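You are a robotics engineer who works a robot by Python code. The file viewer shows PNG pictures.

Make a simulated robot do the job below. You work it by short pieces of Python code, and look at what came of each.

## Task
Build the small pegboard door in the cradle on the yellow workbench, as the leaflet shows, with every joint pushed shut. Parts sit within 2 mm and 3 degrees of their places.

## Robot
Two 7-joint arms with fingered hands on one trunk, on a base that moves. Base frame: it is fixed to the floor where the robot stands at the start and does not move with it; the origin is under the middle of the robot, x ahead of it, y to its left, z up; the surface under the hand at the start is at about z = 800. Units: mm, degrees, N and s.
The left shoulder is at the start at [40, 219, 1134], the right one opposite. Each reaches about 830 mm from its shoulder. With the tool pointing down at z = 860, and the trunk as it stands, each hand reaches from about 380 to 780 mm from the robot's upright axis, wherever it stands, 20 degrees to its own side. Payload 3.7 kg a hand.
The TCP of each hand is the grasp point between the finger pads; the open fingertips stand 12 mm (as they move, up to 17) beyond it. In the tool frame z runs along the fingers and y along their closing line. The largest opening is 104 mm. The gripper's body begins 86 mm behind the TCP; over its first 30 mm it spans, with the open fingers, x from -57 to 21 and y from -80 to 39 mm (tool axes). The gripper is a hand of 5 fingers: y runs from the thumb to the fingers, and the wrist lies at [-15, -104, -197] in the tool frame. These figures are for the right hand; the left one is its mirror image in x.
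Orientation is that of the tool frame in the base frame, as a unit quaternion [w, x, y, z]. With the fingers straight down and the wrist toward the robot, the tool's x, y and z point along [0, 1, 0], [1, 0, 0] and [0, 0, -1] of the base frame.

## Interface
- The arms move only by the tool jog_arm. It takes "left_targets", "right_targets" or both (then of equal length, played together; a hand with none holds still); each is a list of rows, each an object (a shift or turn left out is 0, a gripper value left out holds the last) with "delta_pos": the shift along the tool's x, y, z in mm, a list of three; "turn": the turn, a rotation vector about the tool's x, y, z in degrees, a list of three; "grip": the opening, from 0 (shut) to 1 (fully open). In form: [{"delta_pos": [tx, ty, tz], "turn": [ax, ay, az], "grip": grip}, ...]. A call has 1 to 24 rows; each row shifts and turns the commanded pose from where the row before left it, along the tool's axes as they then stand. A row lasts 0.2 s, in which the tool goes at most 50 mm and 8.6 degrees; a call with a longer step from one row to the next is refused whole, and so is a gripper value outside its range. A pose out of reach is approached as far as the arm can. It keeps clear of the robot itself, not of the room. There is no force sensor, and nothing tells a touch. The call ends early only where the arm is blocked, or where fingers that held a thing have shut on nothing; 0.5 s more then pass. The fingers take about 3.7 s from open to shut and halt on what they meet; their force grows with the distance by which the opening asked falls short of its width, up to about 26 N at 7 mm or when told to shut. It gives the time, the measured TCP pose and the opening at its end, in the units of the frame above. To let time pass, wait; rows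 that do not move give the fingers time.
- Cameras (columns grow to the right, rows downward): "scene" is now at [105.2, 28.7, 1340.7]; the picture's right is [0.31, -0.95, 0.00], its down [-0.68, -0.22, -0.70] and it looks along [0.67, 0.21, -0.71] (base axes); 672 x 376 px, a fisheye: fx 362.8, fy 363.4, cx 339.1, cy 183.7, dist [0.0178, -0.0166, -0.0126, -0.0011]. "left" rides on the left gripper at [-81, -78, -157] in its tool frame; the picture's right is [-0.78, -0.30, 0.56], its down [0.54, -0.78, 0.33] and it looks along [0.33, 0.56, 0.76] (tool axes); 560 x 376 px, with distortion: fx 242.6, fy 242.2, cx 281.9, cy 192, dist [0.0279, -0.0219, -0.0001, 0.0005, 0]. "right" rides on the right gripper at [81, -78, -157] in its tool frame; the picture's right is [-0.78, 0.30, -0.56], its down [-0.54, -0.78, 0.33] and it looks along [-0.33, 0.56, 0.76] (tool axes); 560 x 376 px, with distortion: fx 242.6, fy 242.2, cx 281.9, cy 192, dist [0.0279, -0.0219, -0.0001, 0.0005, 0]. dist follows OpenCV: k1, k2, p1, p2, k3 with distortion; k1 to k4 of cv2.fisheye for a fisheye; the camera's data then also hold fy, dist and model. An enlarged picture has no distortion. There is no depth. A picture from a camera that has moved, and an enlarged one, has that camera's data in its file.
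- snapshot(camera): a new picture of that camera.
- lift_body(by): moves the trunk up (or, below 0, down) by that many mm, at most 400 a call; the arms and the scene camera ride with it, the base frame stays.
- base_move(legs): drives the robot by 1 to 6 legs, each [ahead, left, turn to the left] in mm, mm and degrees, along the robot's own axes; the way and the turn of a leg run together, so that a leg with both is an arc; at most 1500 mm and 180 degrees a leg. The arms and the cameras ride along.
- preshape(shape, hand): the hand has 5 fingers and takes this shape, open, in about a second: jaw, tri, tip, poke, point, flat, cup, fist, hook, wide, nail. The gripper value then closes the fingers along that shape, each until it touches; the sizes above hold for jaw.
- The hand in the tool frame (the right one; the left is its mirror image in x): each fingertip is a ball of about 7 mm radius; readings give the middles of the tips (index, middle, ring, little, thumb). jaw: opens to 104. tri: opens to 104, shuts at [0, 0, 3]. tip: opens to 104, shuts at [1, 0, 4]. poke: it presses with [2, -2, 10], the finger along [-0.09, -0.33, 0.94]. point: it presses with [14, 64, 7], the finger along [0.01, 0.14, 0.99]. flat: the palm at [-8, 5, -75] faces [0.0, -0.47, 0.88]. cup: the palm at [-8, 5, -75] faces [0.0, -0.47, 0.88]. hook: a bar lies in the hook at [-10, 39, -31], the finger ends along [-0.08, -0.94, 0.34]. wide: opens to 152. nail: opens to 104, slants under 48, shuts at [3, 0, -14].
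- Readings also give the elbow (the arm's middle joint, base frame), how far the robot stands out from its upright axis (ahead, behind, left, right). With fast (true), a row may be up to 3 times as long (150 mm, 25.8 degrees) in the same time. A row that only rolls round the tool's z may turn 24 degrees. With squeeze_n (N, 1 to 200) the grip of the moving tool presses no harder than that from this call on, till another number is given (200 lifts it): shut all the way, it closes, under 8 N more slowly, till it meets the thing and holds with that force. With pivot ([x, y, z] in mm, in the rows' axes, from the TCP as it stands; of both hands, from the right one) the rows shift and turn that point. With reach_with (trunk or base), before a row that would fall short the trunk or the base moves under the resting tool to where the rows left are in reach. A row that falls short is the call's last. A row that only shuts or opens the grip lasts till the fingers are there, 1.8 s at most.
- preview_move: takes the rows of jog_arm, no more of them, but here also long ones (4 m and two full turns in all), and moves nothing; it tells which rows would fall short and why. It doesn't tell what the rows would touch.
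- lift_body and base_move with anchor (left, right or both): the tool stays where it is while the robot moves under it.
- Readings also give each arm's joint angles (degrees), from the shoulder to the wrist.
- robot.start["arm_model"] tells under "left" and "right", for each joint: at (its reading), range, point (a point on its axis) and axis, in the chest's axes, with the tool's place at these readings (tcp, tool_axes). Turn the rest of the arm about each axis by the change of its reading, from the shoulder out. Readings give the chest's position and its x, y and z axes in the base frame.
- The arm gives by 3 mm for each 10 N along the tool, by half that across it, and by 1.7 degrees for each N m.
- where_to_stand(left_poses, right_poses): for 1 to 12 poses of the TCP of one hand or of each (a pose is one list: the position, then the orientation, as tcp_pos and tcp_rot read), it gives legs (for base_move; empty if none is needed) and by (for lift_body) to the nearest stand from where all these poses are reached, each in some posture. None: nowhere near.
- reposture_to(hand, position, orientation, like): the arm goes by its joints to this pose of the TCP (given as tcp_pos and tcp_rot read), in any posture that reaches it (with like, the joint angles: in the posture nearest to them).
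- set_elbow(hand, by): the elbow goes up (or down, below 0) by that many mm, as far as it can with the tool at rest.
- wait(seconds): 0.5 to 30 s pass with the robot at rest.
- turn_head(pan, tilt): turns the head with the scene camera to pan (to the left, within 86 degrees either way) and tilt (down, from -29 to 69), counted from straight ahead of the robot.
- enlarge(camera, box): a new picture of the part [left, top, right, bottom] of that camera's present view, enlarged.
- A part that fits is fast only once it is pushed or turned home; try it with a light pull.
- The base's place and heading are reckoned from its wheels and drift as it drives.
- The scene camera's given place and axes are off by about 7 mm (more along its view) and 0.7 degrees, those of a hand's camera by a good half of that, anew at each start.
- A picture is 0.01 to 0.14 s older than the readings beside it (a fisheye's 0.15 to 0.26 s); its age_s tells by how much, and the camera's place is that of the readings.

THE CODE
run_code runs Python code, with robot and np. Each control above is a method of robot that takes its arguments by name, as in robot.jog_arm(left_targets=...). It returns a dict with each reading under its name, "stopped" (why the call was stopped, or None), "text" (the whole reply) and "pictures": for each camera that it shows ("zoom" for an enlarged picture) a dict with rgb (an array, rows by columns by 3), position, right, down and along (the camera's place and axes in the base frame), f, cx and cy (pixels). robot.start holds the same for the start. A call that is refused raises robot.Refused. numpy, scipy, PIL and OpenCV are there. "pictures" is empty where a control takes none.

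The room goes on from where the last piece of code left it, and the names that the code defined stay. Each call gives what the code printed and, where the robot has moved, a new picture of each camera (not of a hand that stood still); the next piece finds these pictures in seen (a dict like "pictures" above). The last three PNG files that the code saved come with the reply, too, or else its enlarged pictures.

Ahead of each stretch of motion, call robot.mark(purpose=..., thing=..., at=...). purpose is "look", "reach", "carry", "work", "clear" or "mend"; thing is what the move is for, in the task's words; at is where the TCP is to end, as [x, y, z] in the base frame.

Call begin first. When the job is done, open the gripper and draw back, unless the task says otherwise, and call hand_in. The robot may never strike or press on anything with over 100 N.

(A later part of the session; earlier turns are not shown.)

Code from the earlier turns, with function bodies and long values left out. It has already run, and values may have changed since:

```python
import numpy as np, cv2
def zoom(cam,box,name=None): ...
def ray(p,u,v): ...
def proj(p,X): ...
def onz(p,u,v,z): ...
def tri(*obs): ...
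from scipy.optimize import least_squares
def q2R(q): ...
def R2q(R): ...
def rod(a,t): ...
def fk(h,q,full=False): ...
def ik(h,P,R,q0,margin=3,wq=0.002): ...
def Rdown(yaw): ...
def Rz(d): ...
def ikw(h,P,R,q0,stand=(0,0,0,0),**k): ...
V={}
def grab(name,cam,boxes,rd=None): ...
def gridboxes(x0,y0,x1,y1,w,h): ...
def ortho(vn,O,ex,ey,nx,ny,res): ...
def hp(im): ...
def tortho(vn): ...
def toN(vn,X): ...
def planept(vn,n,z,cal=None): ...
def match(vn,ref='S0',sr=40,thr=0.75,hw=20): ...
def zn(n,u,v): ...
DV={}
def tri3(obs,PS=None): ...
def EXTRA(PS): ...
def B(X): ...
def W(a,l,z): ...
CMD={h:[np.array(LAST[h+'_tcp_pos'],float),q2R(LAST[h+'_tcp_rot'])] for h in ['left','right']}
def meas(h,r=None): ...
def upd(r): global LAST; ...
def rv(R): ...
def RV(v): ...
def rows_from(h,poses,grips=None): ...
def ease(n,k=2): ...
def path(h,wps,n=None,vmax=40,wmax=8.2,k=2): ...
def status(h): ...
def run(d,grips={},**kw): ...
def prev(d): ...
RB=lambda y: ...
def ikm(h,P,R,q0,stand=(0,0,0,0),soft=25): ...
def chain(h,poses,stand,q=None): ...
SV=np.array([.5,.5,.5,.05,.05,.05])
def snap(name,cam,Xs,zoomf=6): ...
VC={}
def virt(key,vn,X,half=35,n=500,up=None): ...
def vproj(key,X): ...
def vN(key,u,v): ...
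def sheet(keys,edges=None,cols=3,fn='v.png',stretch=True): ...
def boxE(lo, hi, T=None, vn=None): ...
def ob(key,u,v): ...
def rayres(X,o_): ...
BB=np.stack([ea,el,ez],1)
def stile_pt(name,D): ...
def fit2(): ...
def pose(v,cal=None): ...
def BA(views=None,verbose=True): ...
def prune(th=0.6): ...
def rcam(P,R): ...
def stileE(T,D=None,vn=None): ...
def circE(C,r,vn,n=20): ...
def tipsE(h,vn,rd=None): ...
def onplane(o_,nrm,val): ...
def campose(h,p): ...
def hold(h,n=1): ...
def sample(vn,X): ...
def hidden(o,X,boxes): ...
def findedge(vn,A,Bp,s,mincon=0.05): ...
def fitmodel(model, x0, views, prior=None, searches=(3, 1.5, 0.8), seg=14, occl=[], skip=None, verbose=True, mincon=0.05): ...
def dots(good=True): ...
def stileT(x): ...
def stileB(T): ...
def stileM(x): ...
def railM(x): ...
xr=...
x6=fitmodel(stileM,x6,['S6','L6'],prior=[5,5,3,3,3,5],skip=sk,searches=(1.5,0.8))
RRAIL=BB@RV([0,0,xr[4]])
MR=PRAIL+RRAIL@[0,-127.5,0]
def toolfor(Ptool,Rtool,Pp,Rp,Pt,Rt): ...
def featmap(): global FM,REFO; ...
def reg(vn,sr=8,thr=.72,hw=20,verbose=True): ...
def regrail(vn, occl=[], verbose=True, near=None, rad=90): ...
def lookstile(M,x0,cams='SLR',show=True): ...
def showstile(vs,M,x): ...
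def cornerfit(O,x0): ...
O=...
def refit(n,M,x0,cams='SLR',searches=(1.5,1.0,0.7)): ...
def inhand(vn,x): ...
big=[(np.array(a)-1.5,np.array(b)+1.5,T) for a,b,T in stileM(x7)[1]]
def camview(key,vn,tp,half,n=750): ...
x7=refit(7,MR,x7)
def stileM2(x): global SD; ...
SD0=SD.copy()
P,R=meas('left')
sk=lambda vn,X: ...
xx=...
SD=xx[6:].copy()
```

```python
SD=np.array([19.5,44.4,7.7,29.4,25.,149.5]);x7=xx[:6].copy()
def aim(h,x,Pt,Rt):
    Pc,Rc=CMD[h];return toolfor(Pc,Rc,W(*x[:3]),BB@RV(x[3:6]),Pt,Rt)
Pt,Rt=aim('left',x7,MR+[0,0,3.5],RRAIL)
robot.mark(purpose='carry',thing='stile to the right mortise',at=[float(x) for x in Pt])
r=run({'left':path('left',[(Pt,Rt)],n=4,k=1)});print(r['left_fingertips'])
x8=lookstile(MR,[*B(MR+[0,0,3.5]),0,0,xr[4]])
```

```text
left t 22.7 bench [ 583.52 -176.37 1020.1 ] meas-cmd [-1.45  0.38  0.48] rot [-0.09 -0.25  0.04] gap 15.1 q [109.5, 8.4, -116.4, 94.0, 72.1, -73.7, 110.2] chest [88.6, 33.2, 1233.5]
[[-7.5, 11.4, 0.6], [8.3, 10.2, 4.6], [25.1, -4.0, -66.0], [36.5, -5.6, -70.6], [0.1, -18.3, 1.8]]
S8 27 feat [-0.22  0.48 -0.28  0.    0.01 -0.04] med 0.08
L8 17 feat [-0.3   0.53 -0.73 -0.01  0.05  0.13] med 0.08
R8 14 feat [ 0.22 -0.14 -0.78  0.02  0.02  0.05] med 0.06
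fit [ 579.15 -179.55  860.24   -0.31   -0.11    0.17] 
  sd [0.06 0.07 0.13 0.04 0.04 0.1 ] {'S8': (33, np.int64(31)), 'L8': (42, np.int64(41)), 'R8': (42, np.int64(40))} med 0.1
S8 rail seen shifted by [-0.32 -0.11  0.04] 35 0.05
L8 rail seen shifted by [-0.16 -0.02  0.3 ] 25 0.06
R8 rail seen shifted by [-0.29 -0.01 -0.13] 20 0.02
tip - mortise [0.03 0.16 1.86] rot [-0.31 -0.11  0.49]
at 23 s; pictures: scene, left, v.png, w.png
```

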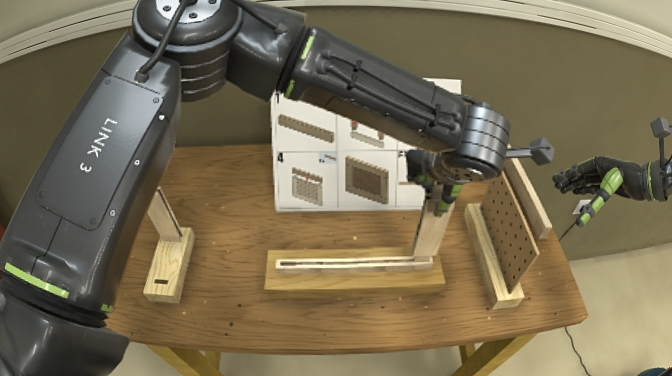

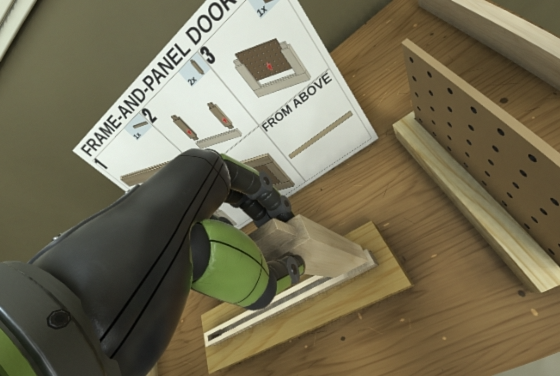

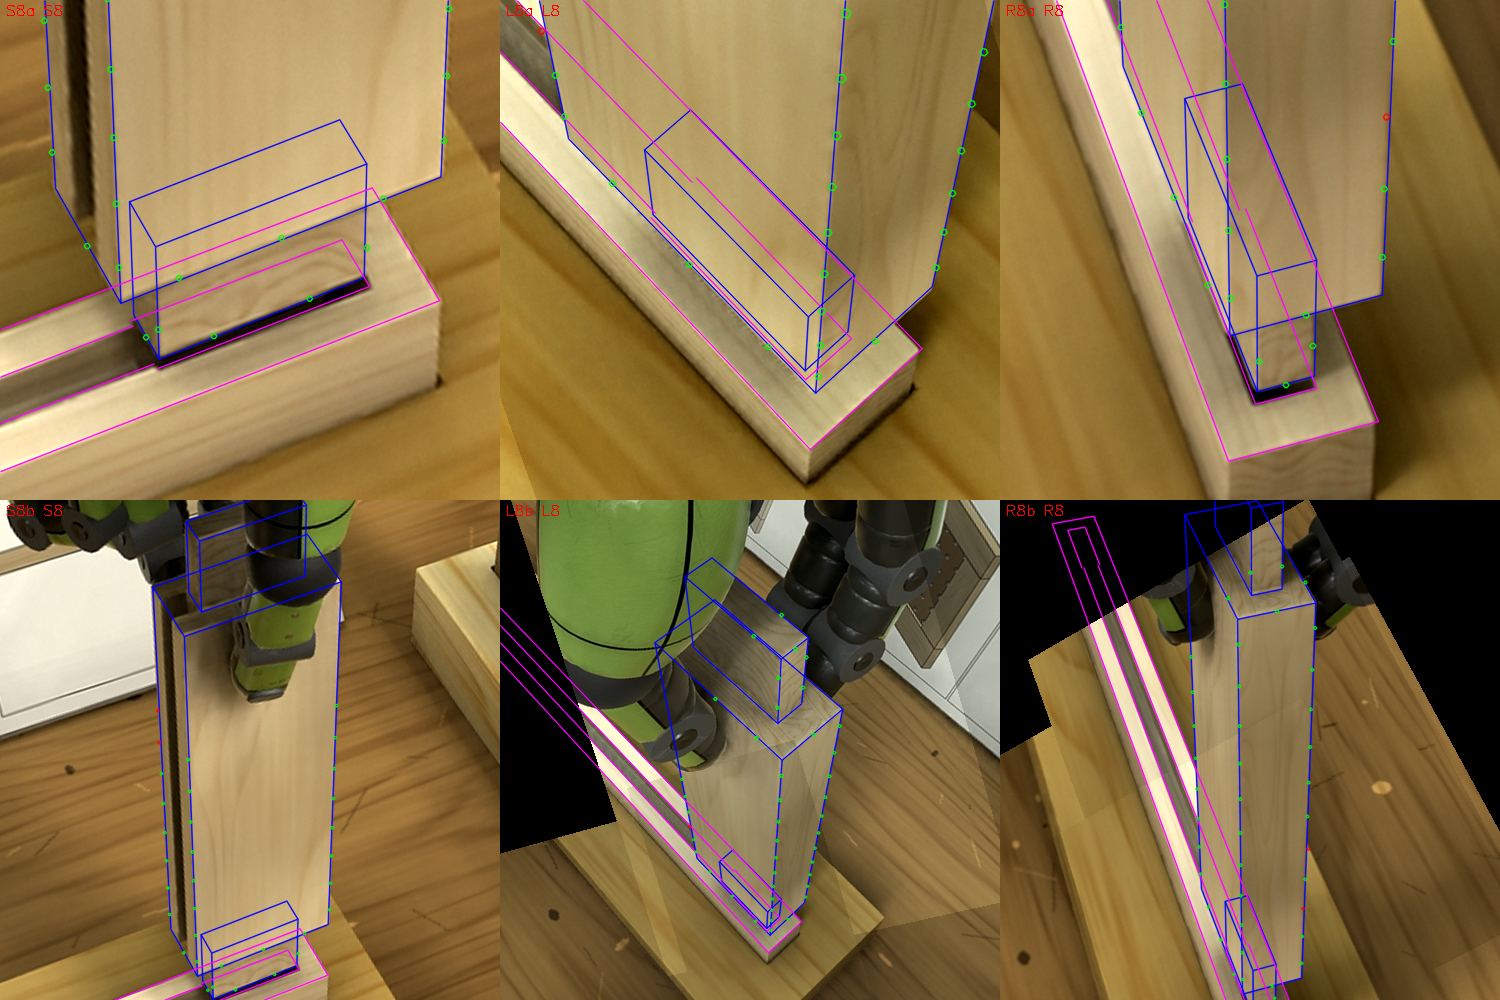

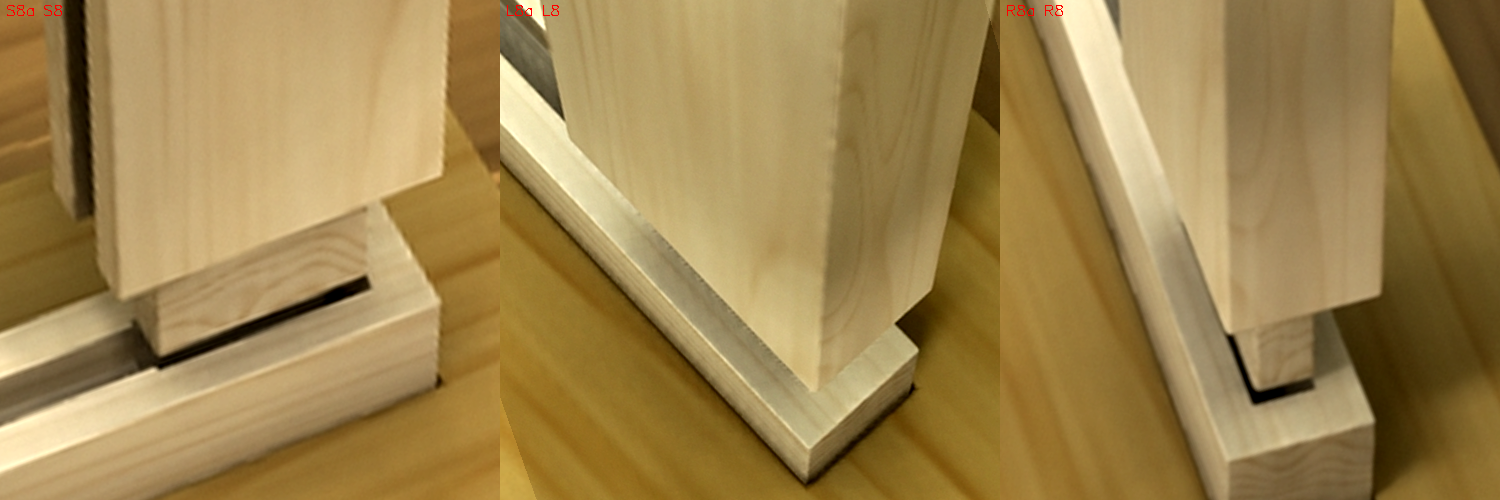

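```python
MRs=MR+W(-0.28,-0.05,0)
Pt,Rt=aim('left',x8,MRs+[0,0,1.2],RRAIL)
ps=[(Pt-[0,0,d],Rt) for d in (0,1,2.2,4,6.2)]
robot.mark(purpose='carry',thing='stile into the right mortise',at=[float(x) for x in ps[-1][0]])
r=run({'left':ps});print(r['left_fingertips'])
x9=lookstile(MR,[*B(MRs+[0,0,-4]),0,0,xr[4]])
```

```text
left t 24.2 bench [ 584.08 -177.75 1012.8 ] meas-cmd [-0.91  0.14  0.04] rot [-0.38 -0.2   0.12] gap 15.4 q [108.7, 8.2, -116.7, 93.6, 71.3, -73.2, 110.0] chest [88.5, 33.2, 1233.5]
[[-7.0, 11.9, 1.9], [10.3, 9.8, 3.3], [25.1, -4.0, -66.0], [36.5, -5.6, -70.6], [0.1, -18.3, 1.8]]
S9 27 feat [-0.23  0.53 -0.25  0.01  0.01 -0.03] med 0.08
L9 17 feat [-0.23  0.48 -0.83 -0.01  0.01  0.05] med 0.08
R9 14 feat [ 0.21 -0.14 -0.81  0.01  0.01  0.05] med 0.06
fit [ 578.86 -178.99  854.2     0.4     0.35    0.92] 
  sd [0.07 0.08 0.14 0.05 0.04 0.11] {'S9': (28, np.int64(25)), 'L9': (42, np.int64(41)), 'R9': (45, np.int64(42))} med 0.14
S9 rail seen shifted by [-0.27 -0.14 -0.03] 34 0.05
L9 rail seen shifted by [-0.04 -0.02  0.31] 25 0.04
R9 rail seen shifted by [-0.31 -0.01 -0.11] 19 0.01
tip - mortise [-0.27  0.73 -4.17] rot [0.4  0.35 1.25]
at 24 s; pictures: scene, left, v.png, w.png
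```

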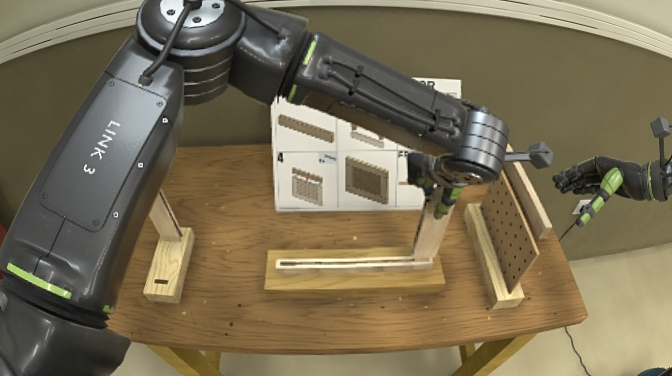

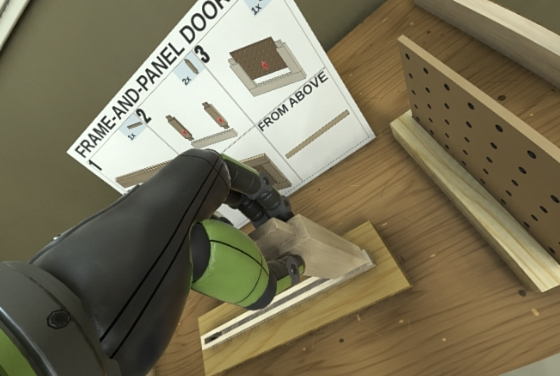

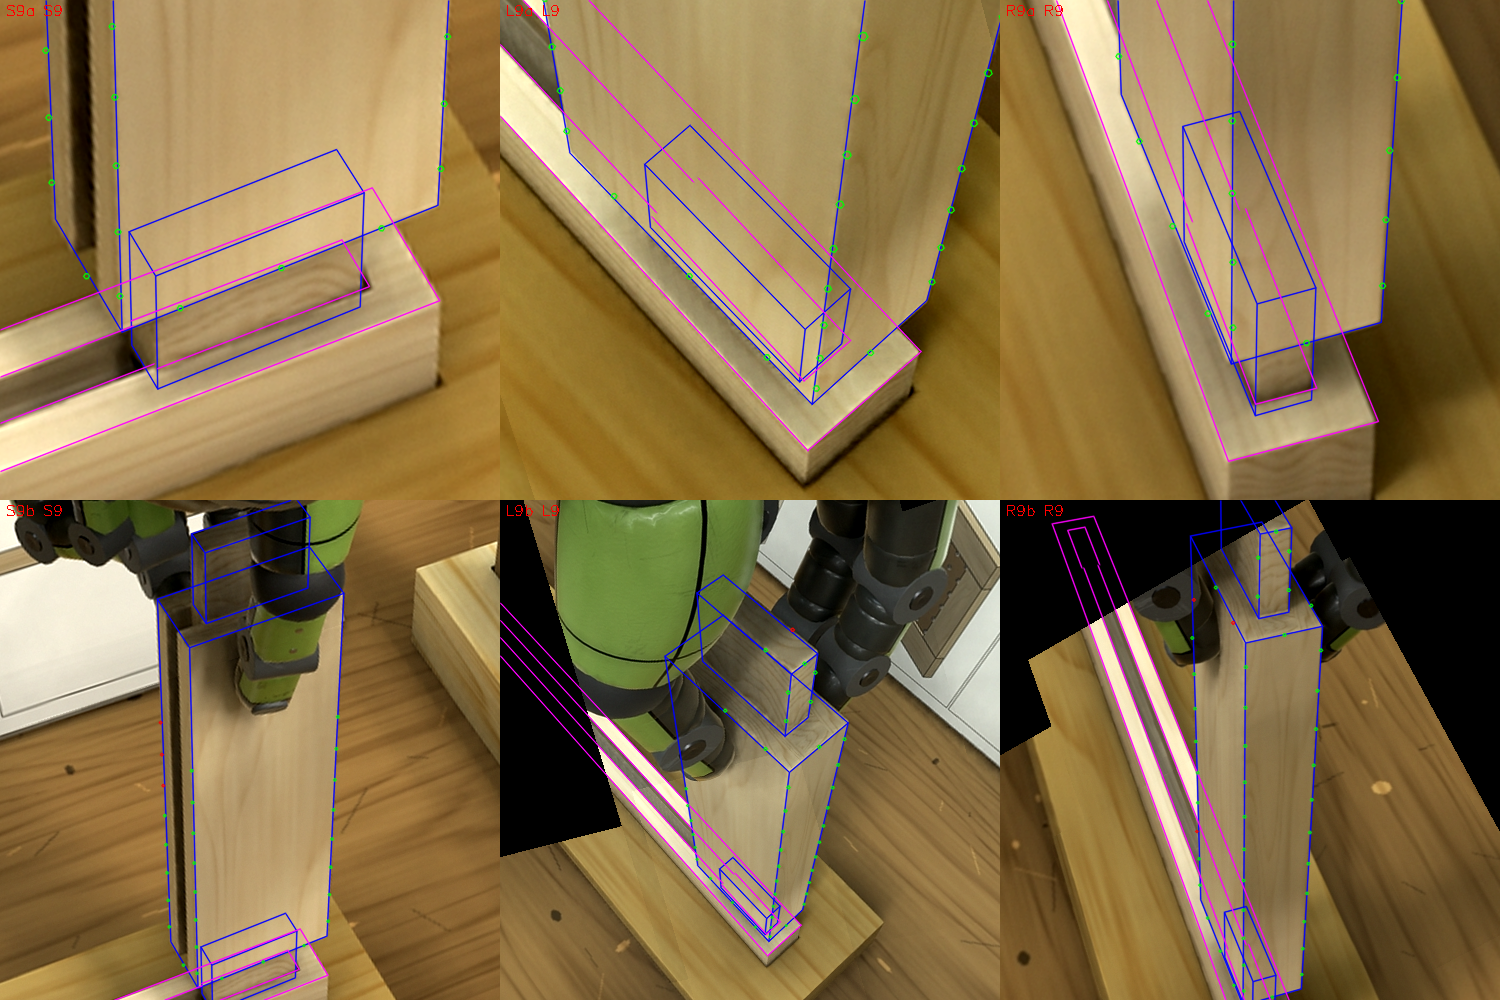

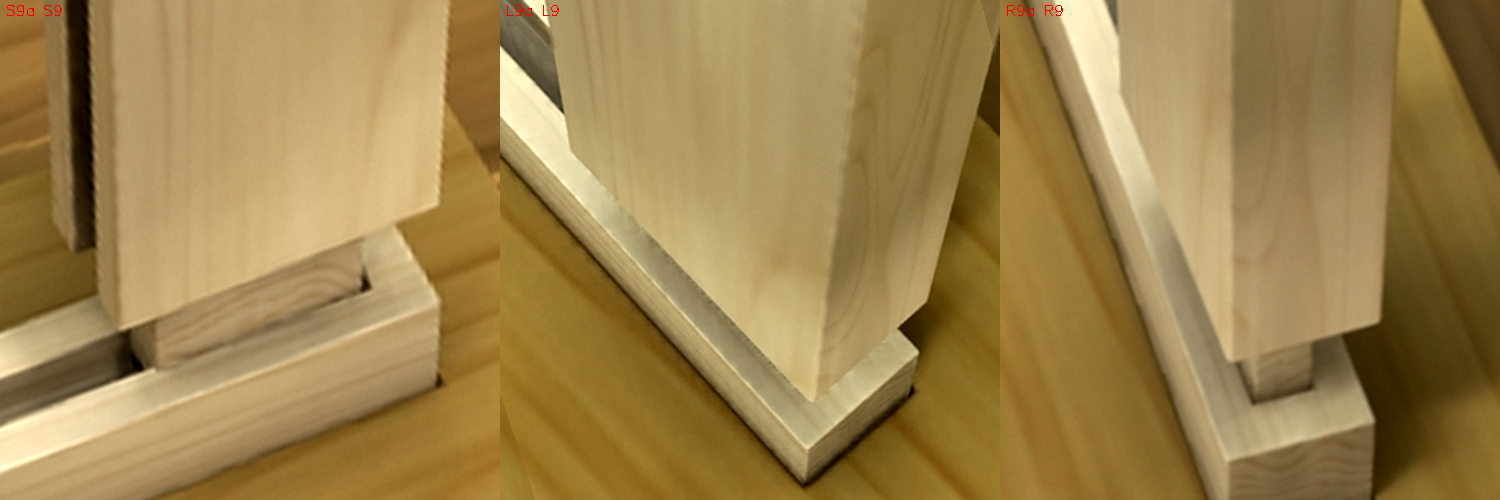

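```python
Pt,Rt=aim('left',x9,MRs+W(0,0.3,-7),RRAIL@RV([0.1,0.1,0.3]))
ps=[(Pt-[0,0,d],Rt) for d in (0,3.5,7,10.5,14,17,19.5,21.5,23)]
robot.mark(purpose='work',thing='press the right stile home',at=[float(x) for x in ps[-1][0]])
r=run({'left':ps});print(r['left_fingertips'])
x10=lookstile(MR,[*B(MRs+[0,0,-24]),0,0,xr[4]])
```

```text
left t 26.3 bench [ 584.15 -178.41  991.4 ] meas-cmd [-0.16 -0.77  4.45] rot [-0.29 -0.09 -0.08] gap 15.6 q [104.3, 8.9, -115.4, 93.5, 66.6, -73.7, 110.0] chest [87.8, 34.5, 1235.5]
[[-7.0, 11.9, 1.9], [10.3, 9.8, 3.3], [25.1, -4.0, -66.0], [36.5, -5.6, -70.6], [0.1, -18.3, 1.8]]
S10 27 feat [-0.21  0.55 -0.18  0.01  0.01 -0.03] med 0.09
L10 17 feat [ 0.44  0.84  0.36 -0.04  0.03  0.03] med 0.07
R10 13 feat [ 0.54  0.32  0.67  0.02  0.07 -0.06] med 0.05
fit [ 579.16 -179.67  833.47   -0.      0.1     0.76] 
  sd [0.07 0.09 0.16 0.05 0.04 0.1 ] {'S10': (28, np.int64(27)), 'L10': (42, np.int64(41)), 'R10': (50, np.int64(46))} med 0.09
S10 rail seen shifted by [-0.1   0.    0.01] 28 0.04
L10 rail seen shifted by [ 0.12 -0.   -0.02] 15 0.06
R10 rail seen shifted by [-0.05  0.   -0.19] 11 0.04
tip - mortise [  0.03   0.05 -24.9 ] rot [-0.    0.1   1.09]
at 26 s; pictures: scene, left, v.png, w.png
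```

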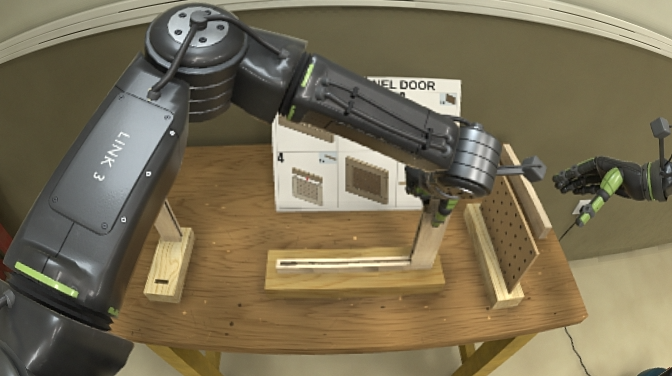

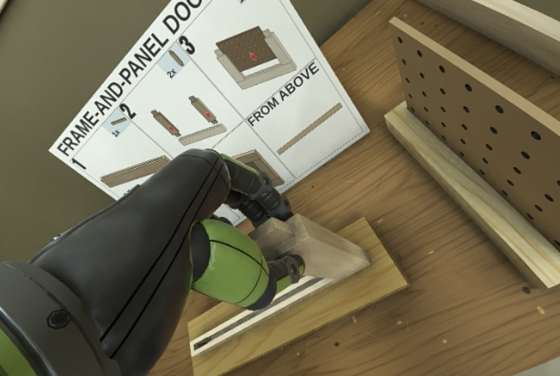

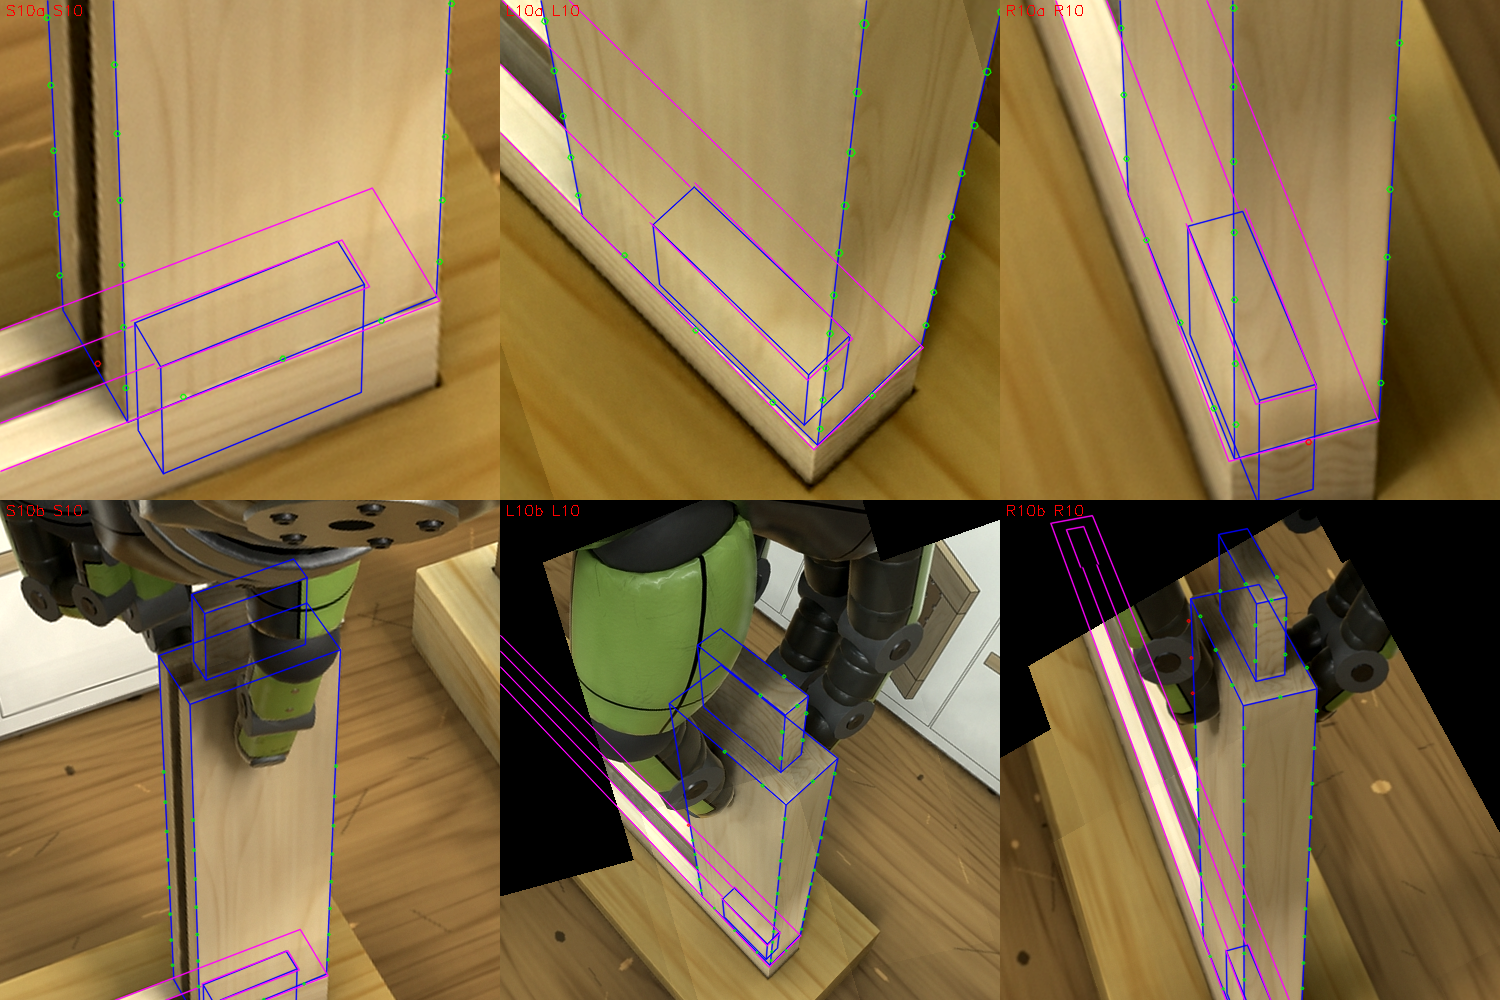

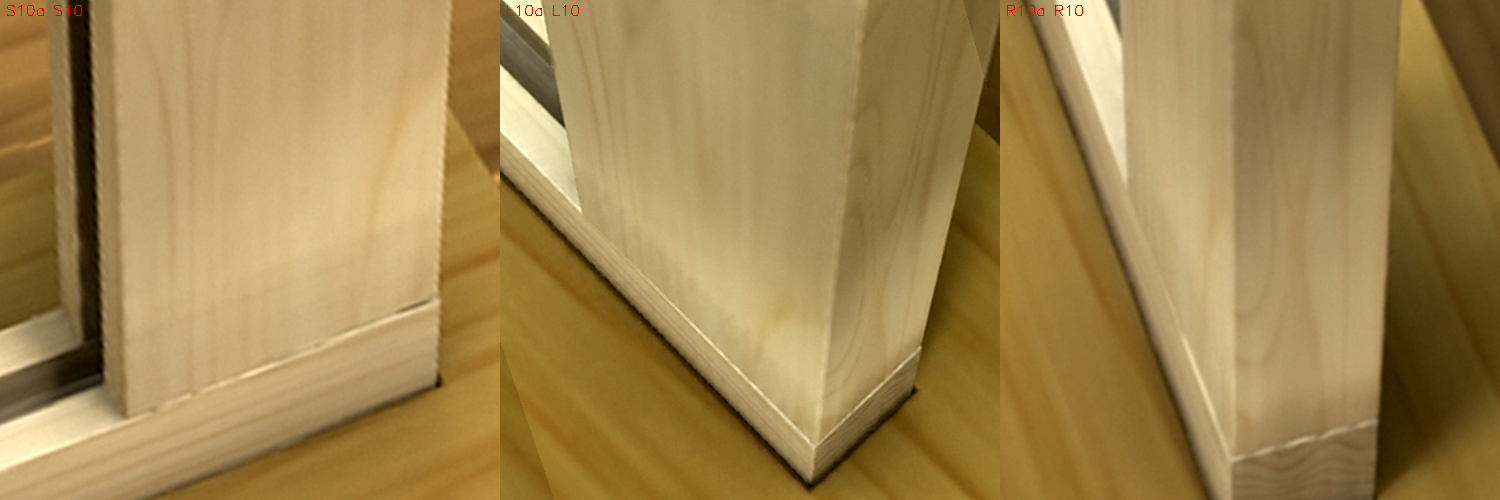

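```python
Pc,Rc=CMD['left'];Pn=Pc+[0,0,4.3]
robot.mark(purpose='work',thing='press the right stile home and try it with a light pull',at=[float(x) for x in Pn])
r=run({'left':[(Pn-[0,0,d],Rc) for d in (6.5,8.5,9.5)]});print(r['left_fingertips'])
r=run({'left':[(Pn-[0,0,d],Rc) for d in (5,1,-1,-2.2)]});print(r['left_fingertips'])
x11=lookstile(MR,[*B(MRs+[0,0,-24]),0,0,xr[4]])
```

```text
left t 27.2 bench [ 585.37 -178.86  989.1 ] meas-cmd [ 1.06 -1.22  7.35] rot [-0.14 -0.12 -0.17] gap 15.1 q [103.9, 8.8, -115.5, 93.2, 66.2, -73.6, 110.0] chest [87.2, 33.9, 1233.8]
[[-7.7, 11.0, 1.7], [9.5, 8.2, 3.4], [25.1, -4.0, -66.0], [36.5, -5.6, -70.6], [1.1, -19.0, 2.2]]
left t 28.3 bench [ 583.66 -178.02  993.4 ] meas-cmd [-0.66 -0.37 -0.05] rot [ 0.05  0.01 -0.17] gap 14.5 q [104.4, 9.1, -115.0, 93.8, 66.8, -74.3, 109.8] chest [88.5, 33.1, 1232.9]
[[-7.7, 11.0, 1.7], [7.7, 8.8, 3.7], [25.1, -4.0, -66.0], [36.5, -5.6, -70.6], [1.4, -19.1, 3.1]]
S11 27 feat [-0.24  0.43 -0.13 -0.    0.02 -0.03] med 0.07
L11 17 feat [-0.07  1.22 -0.12 -0.06  0.04  0.08] med 0.08
R11 13 feat [-0.2   0.89 -0.6  -0.05 -0.07 -0.04] med 0.05
fit [ 578.72 -179.94  835.19   -0.27    0.02    0.49] 
  sd [0.07 0.09 0.17 0.05 0.04 0.1 ] {'S11': (28, np.int64(28)), 'L11': (42, np.int64(39)), 'R11': (48, np.int64(41))} med 0.1
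S11 rail seen shifted by [-0.32  0.02 -0.16] 28 0.04
L11 rail seen shifted by [-0.32  0.02  0.02] 15 0.06
R11 rail seen shifted by [-0.29  0.01 -0.23] 10 0.04
tip - mortise [ -0.4   -0.22 -23.19] rot [-0.27  0.02  0.81]
at 28 s; pictures: scene, v.png, w.png
```

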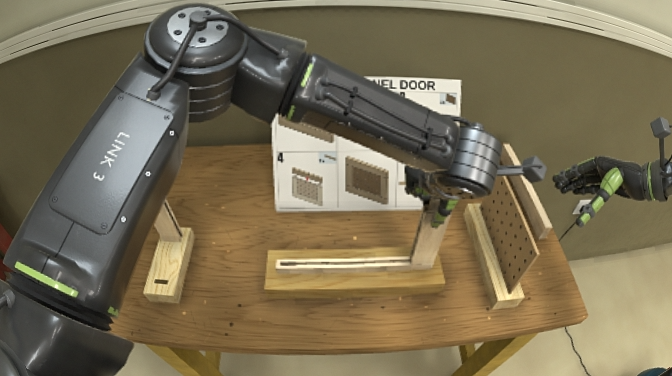

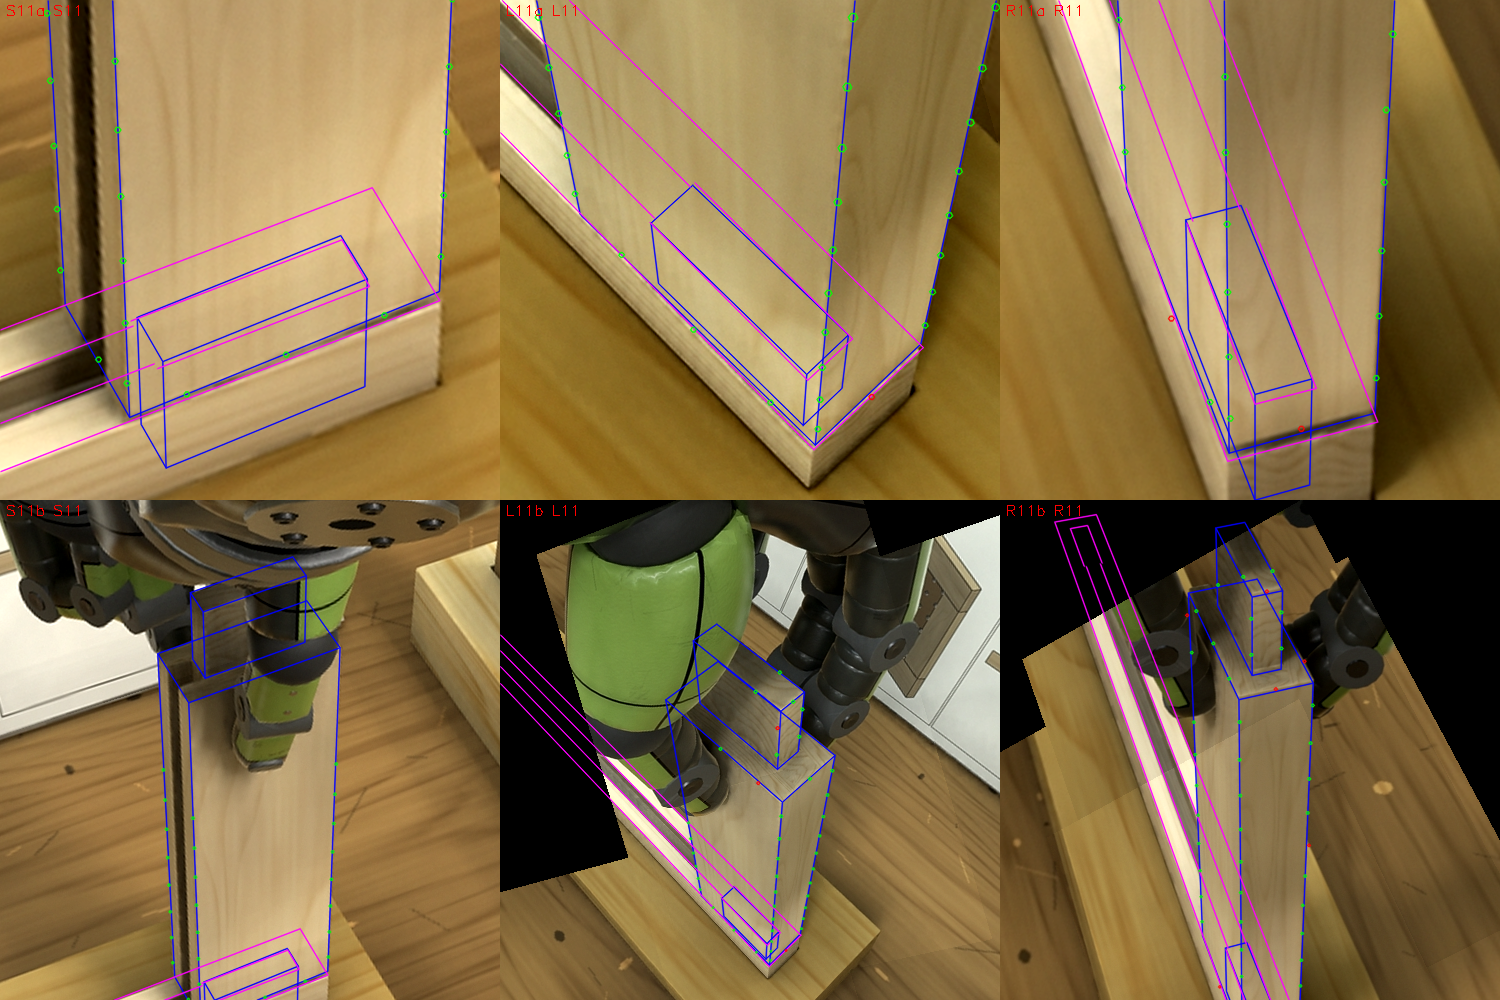

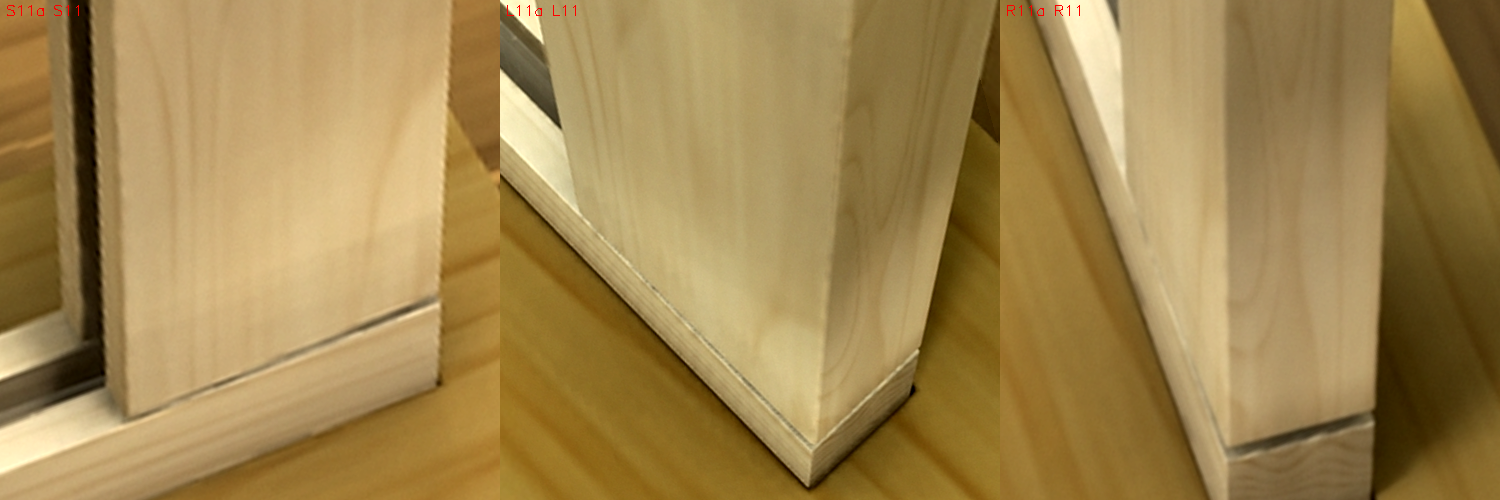

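```python
Pt,Rt=aim('left',x11,MRs+W(0,0,3),RRAIL@RV([-0.1,0,0.3]))
robot.mark(purpose='work',thing='lift the right stile clear to press it home again',at=[float(x) for x in Pt])
r=run({'left':path('left',[(Pt,Rt)],n=5,k=1)});print(r['left_fingertips'])
x12=lookstile(MR,[*B(MRs+[0,0,3]),0,0,xr[4]])
d=DV['S3'].copy();regrail('S3',near=MR);reg('S3');regrail('S3',near=MR);DV['S3']=d
regrail('S0',near=MR);regrail('S1',near=MR);regrail('R3',near=MR)
```

```text
left t 29.8 bench [ 583.43 -179.21 1019.2 ] meas-cmd [-0.95 -1.21 -0.45] rot [0.07 0.16 0.02] gap 14.6 q [106.6, 9.8, -112.8, 94.0, 69.3, -75.9, 107.2] chest [88.4, 33.1, 1232.9]
[[-7.7, 11.0, 1.7], [7.7, 8.8, 3.7], [25.1, -4.0, -66.0], [36.5, -5.6, -70.6], [-0.3, -19.1, 3.3]]
S12 27 feat [-0.24  0.48 -0.32 -0.    0.   -0.03] med 0.07
L12 18 feat [ 0.25  1.57  0.06 -0.06  0.02  0.04] med 0.1
R12 14 feat [-0.18  1.12 -0.67 -0.02 -0.08 -0.05] med 0.06
fit [ 576.78 -183.21  862.48   -0.84    0.72    1.1 ] 
  sd [0.07 0.08 0.16 0.04 0.04 0.11] {'S12': (32, np.int64(26)), 'L12': (42, np.int64(41)), 'R12': (41, np.int64(37))} med 0.11
S12 rail seen shifted by [-0.27  0.01 -0.15] 36 0.05
L12 rail seen shifted by [-0.1   0.    0.26] 23 0.05
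R12 rail seen shifted by [-0.23 -0.4  -0.36] 16 0.01
tip - mortise [-2.34 -3.5   4.1 ] rot [-0.84  0.72  1.43]
S3 rail seen shifted by [-0.03 -0.04 -0.11] 49 0.04
S3 158 feat [ 0.01  0.48  0.01  0.01 -0.   -0.01] med 0.05
S3 rail seen shifted by [ 0.02 -0.04 -0.08] 49 0.05
S0 rail seen shifted by [0.09 0.11 0.07] 49 0.04
S1 rail seen shifted by [-0.08 -0.14 -0.04] 49 0.05
R3 rail seen shifted by [-0.03  0.03 -0.28] 49 0.03
at 30 s; pictures: scene, left, v.png, w.png
```

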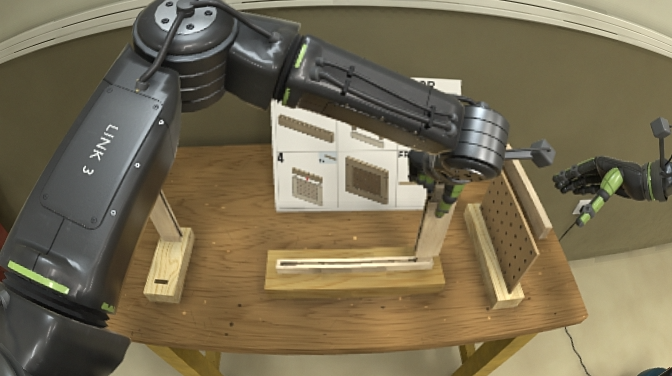

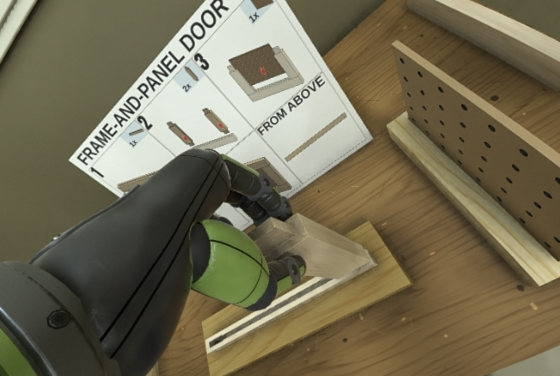

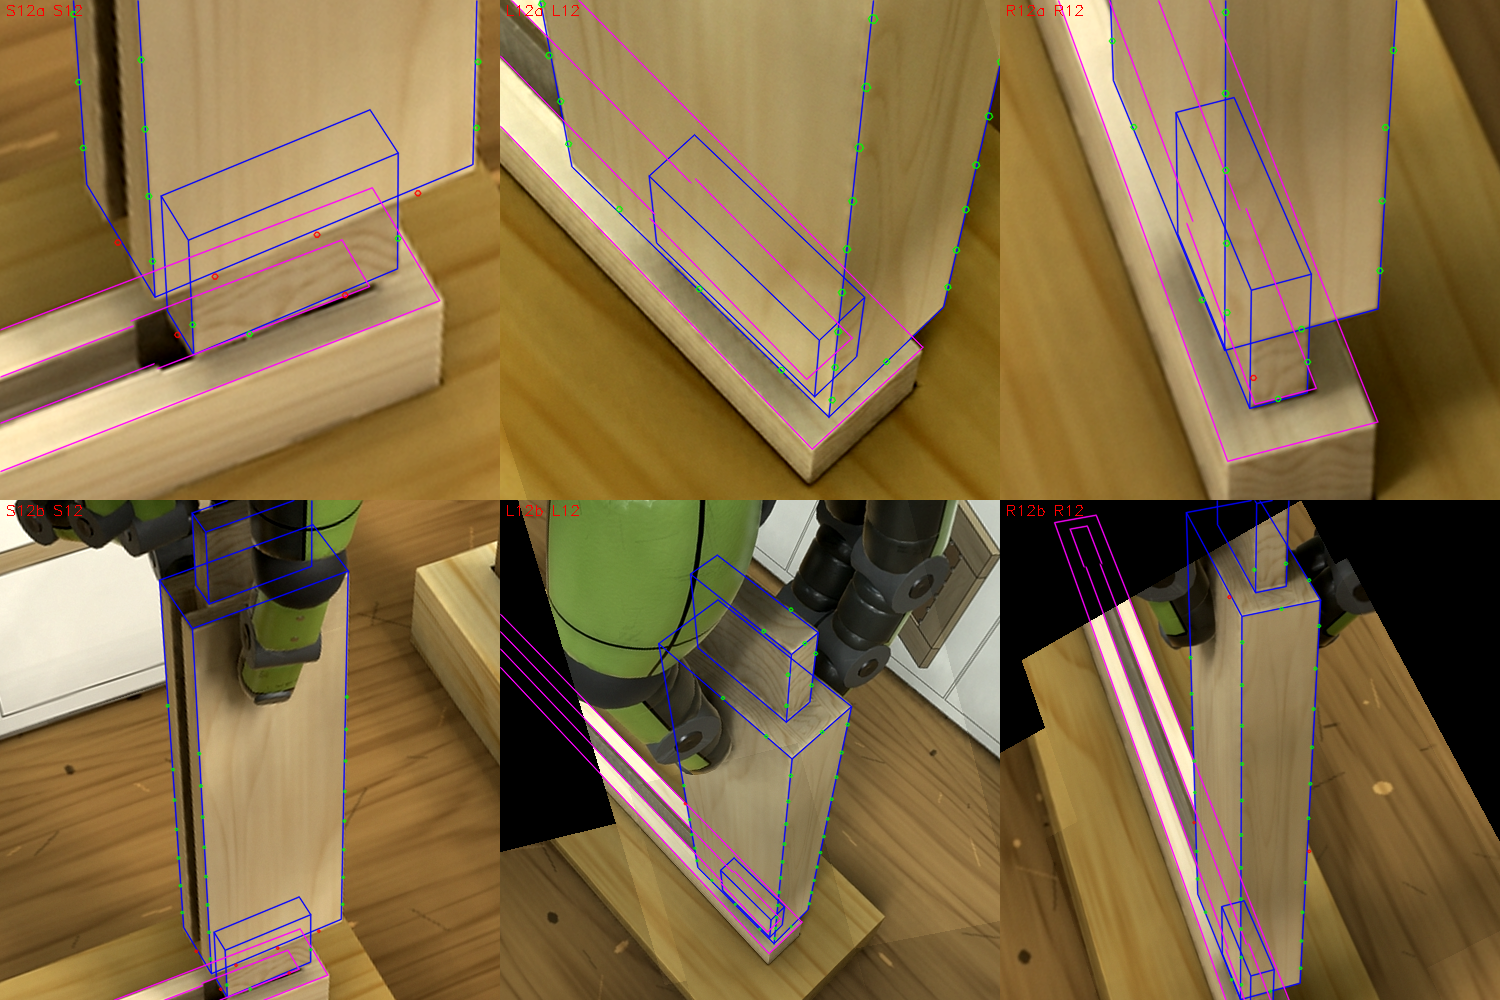

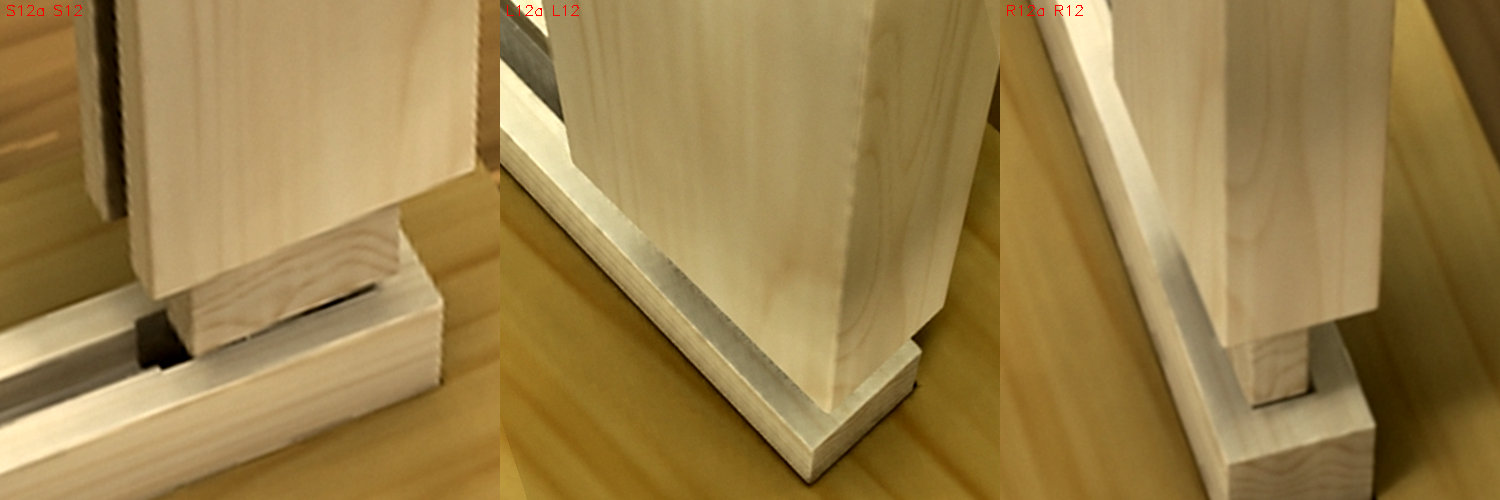

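```python
MRs=MR+W(-0.28,-0.4,0)
Pt,Rt=aim('left',x12,MRs+[0,0,2.2],RRAIL)
robot.mark(purpose='work',thing='press the right stile home again',at=[float(x) for x in Pt-[0,0,27]])
r=run({'left':path('left',[(Pt,Rt)],n=2,k=1)})
x13=lookstile(MR,[*B(MRs+[0,0,2.2]),0,0,xr[4]])
```

```text
left t 30.7 bench [ 582.63 -176.47 1016.8 ] meas-cmd [-1.93  0.91 -1.08] rot [ 0.06 -0.21  0.04] gap 14.7 q [107.2, 9.4, -114.0, 94.7, 68.6, -75.4, 106.9] chest [88.4, 33.0, 1233.0]
S13 27 feat [ 0.    0.35  0.22 -0.01  0.   -0.02] med 0.05
L13 18 feat [-0.25  1.13 -0.85 -0.08  0.    0.03] med 0.06
R13 14 feat [-0.11  1.05 -0.71 -0.02 -0.06 -0.04] med 0.08
fit [ 578.18 -178.31  860.66    0.42    0.21    1.13] 
  sd [0.06 0.07 0.13 0.04 0.04 0.11] {'S13': (33, np.int64(31)), 'L13': (41, np.int64(41)), 'R13': (41, np.int64(39))} med 0.11
S13 rail seen shifted by [-0.24 -0.47 -0.04] 35 0.06
L13 rail seen shifted by [-0.13 -0.5   0.17] 25 0.08
R13 rail seen shifted by [-0.19 -0.26 -0.42] 18 0.04
tip - mortise [-0.95  1.41  2.29] rot [0.42 0.21 1.46]
at 31 s; pictures: scene, v.png, w.png
```

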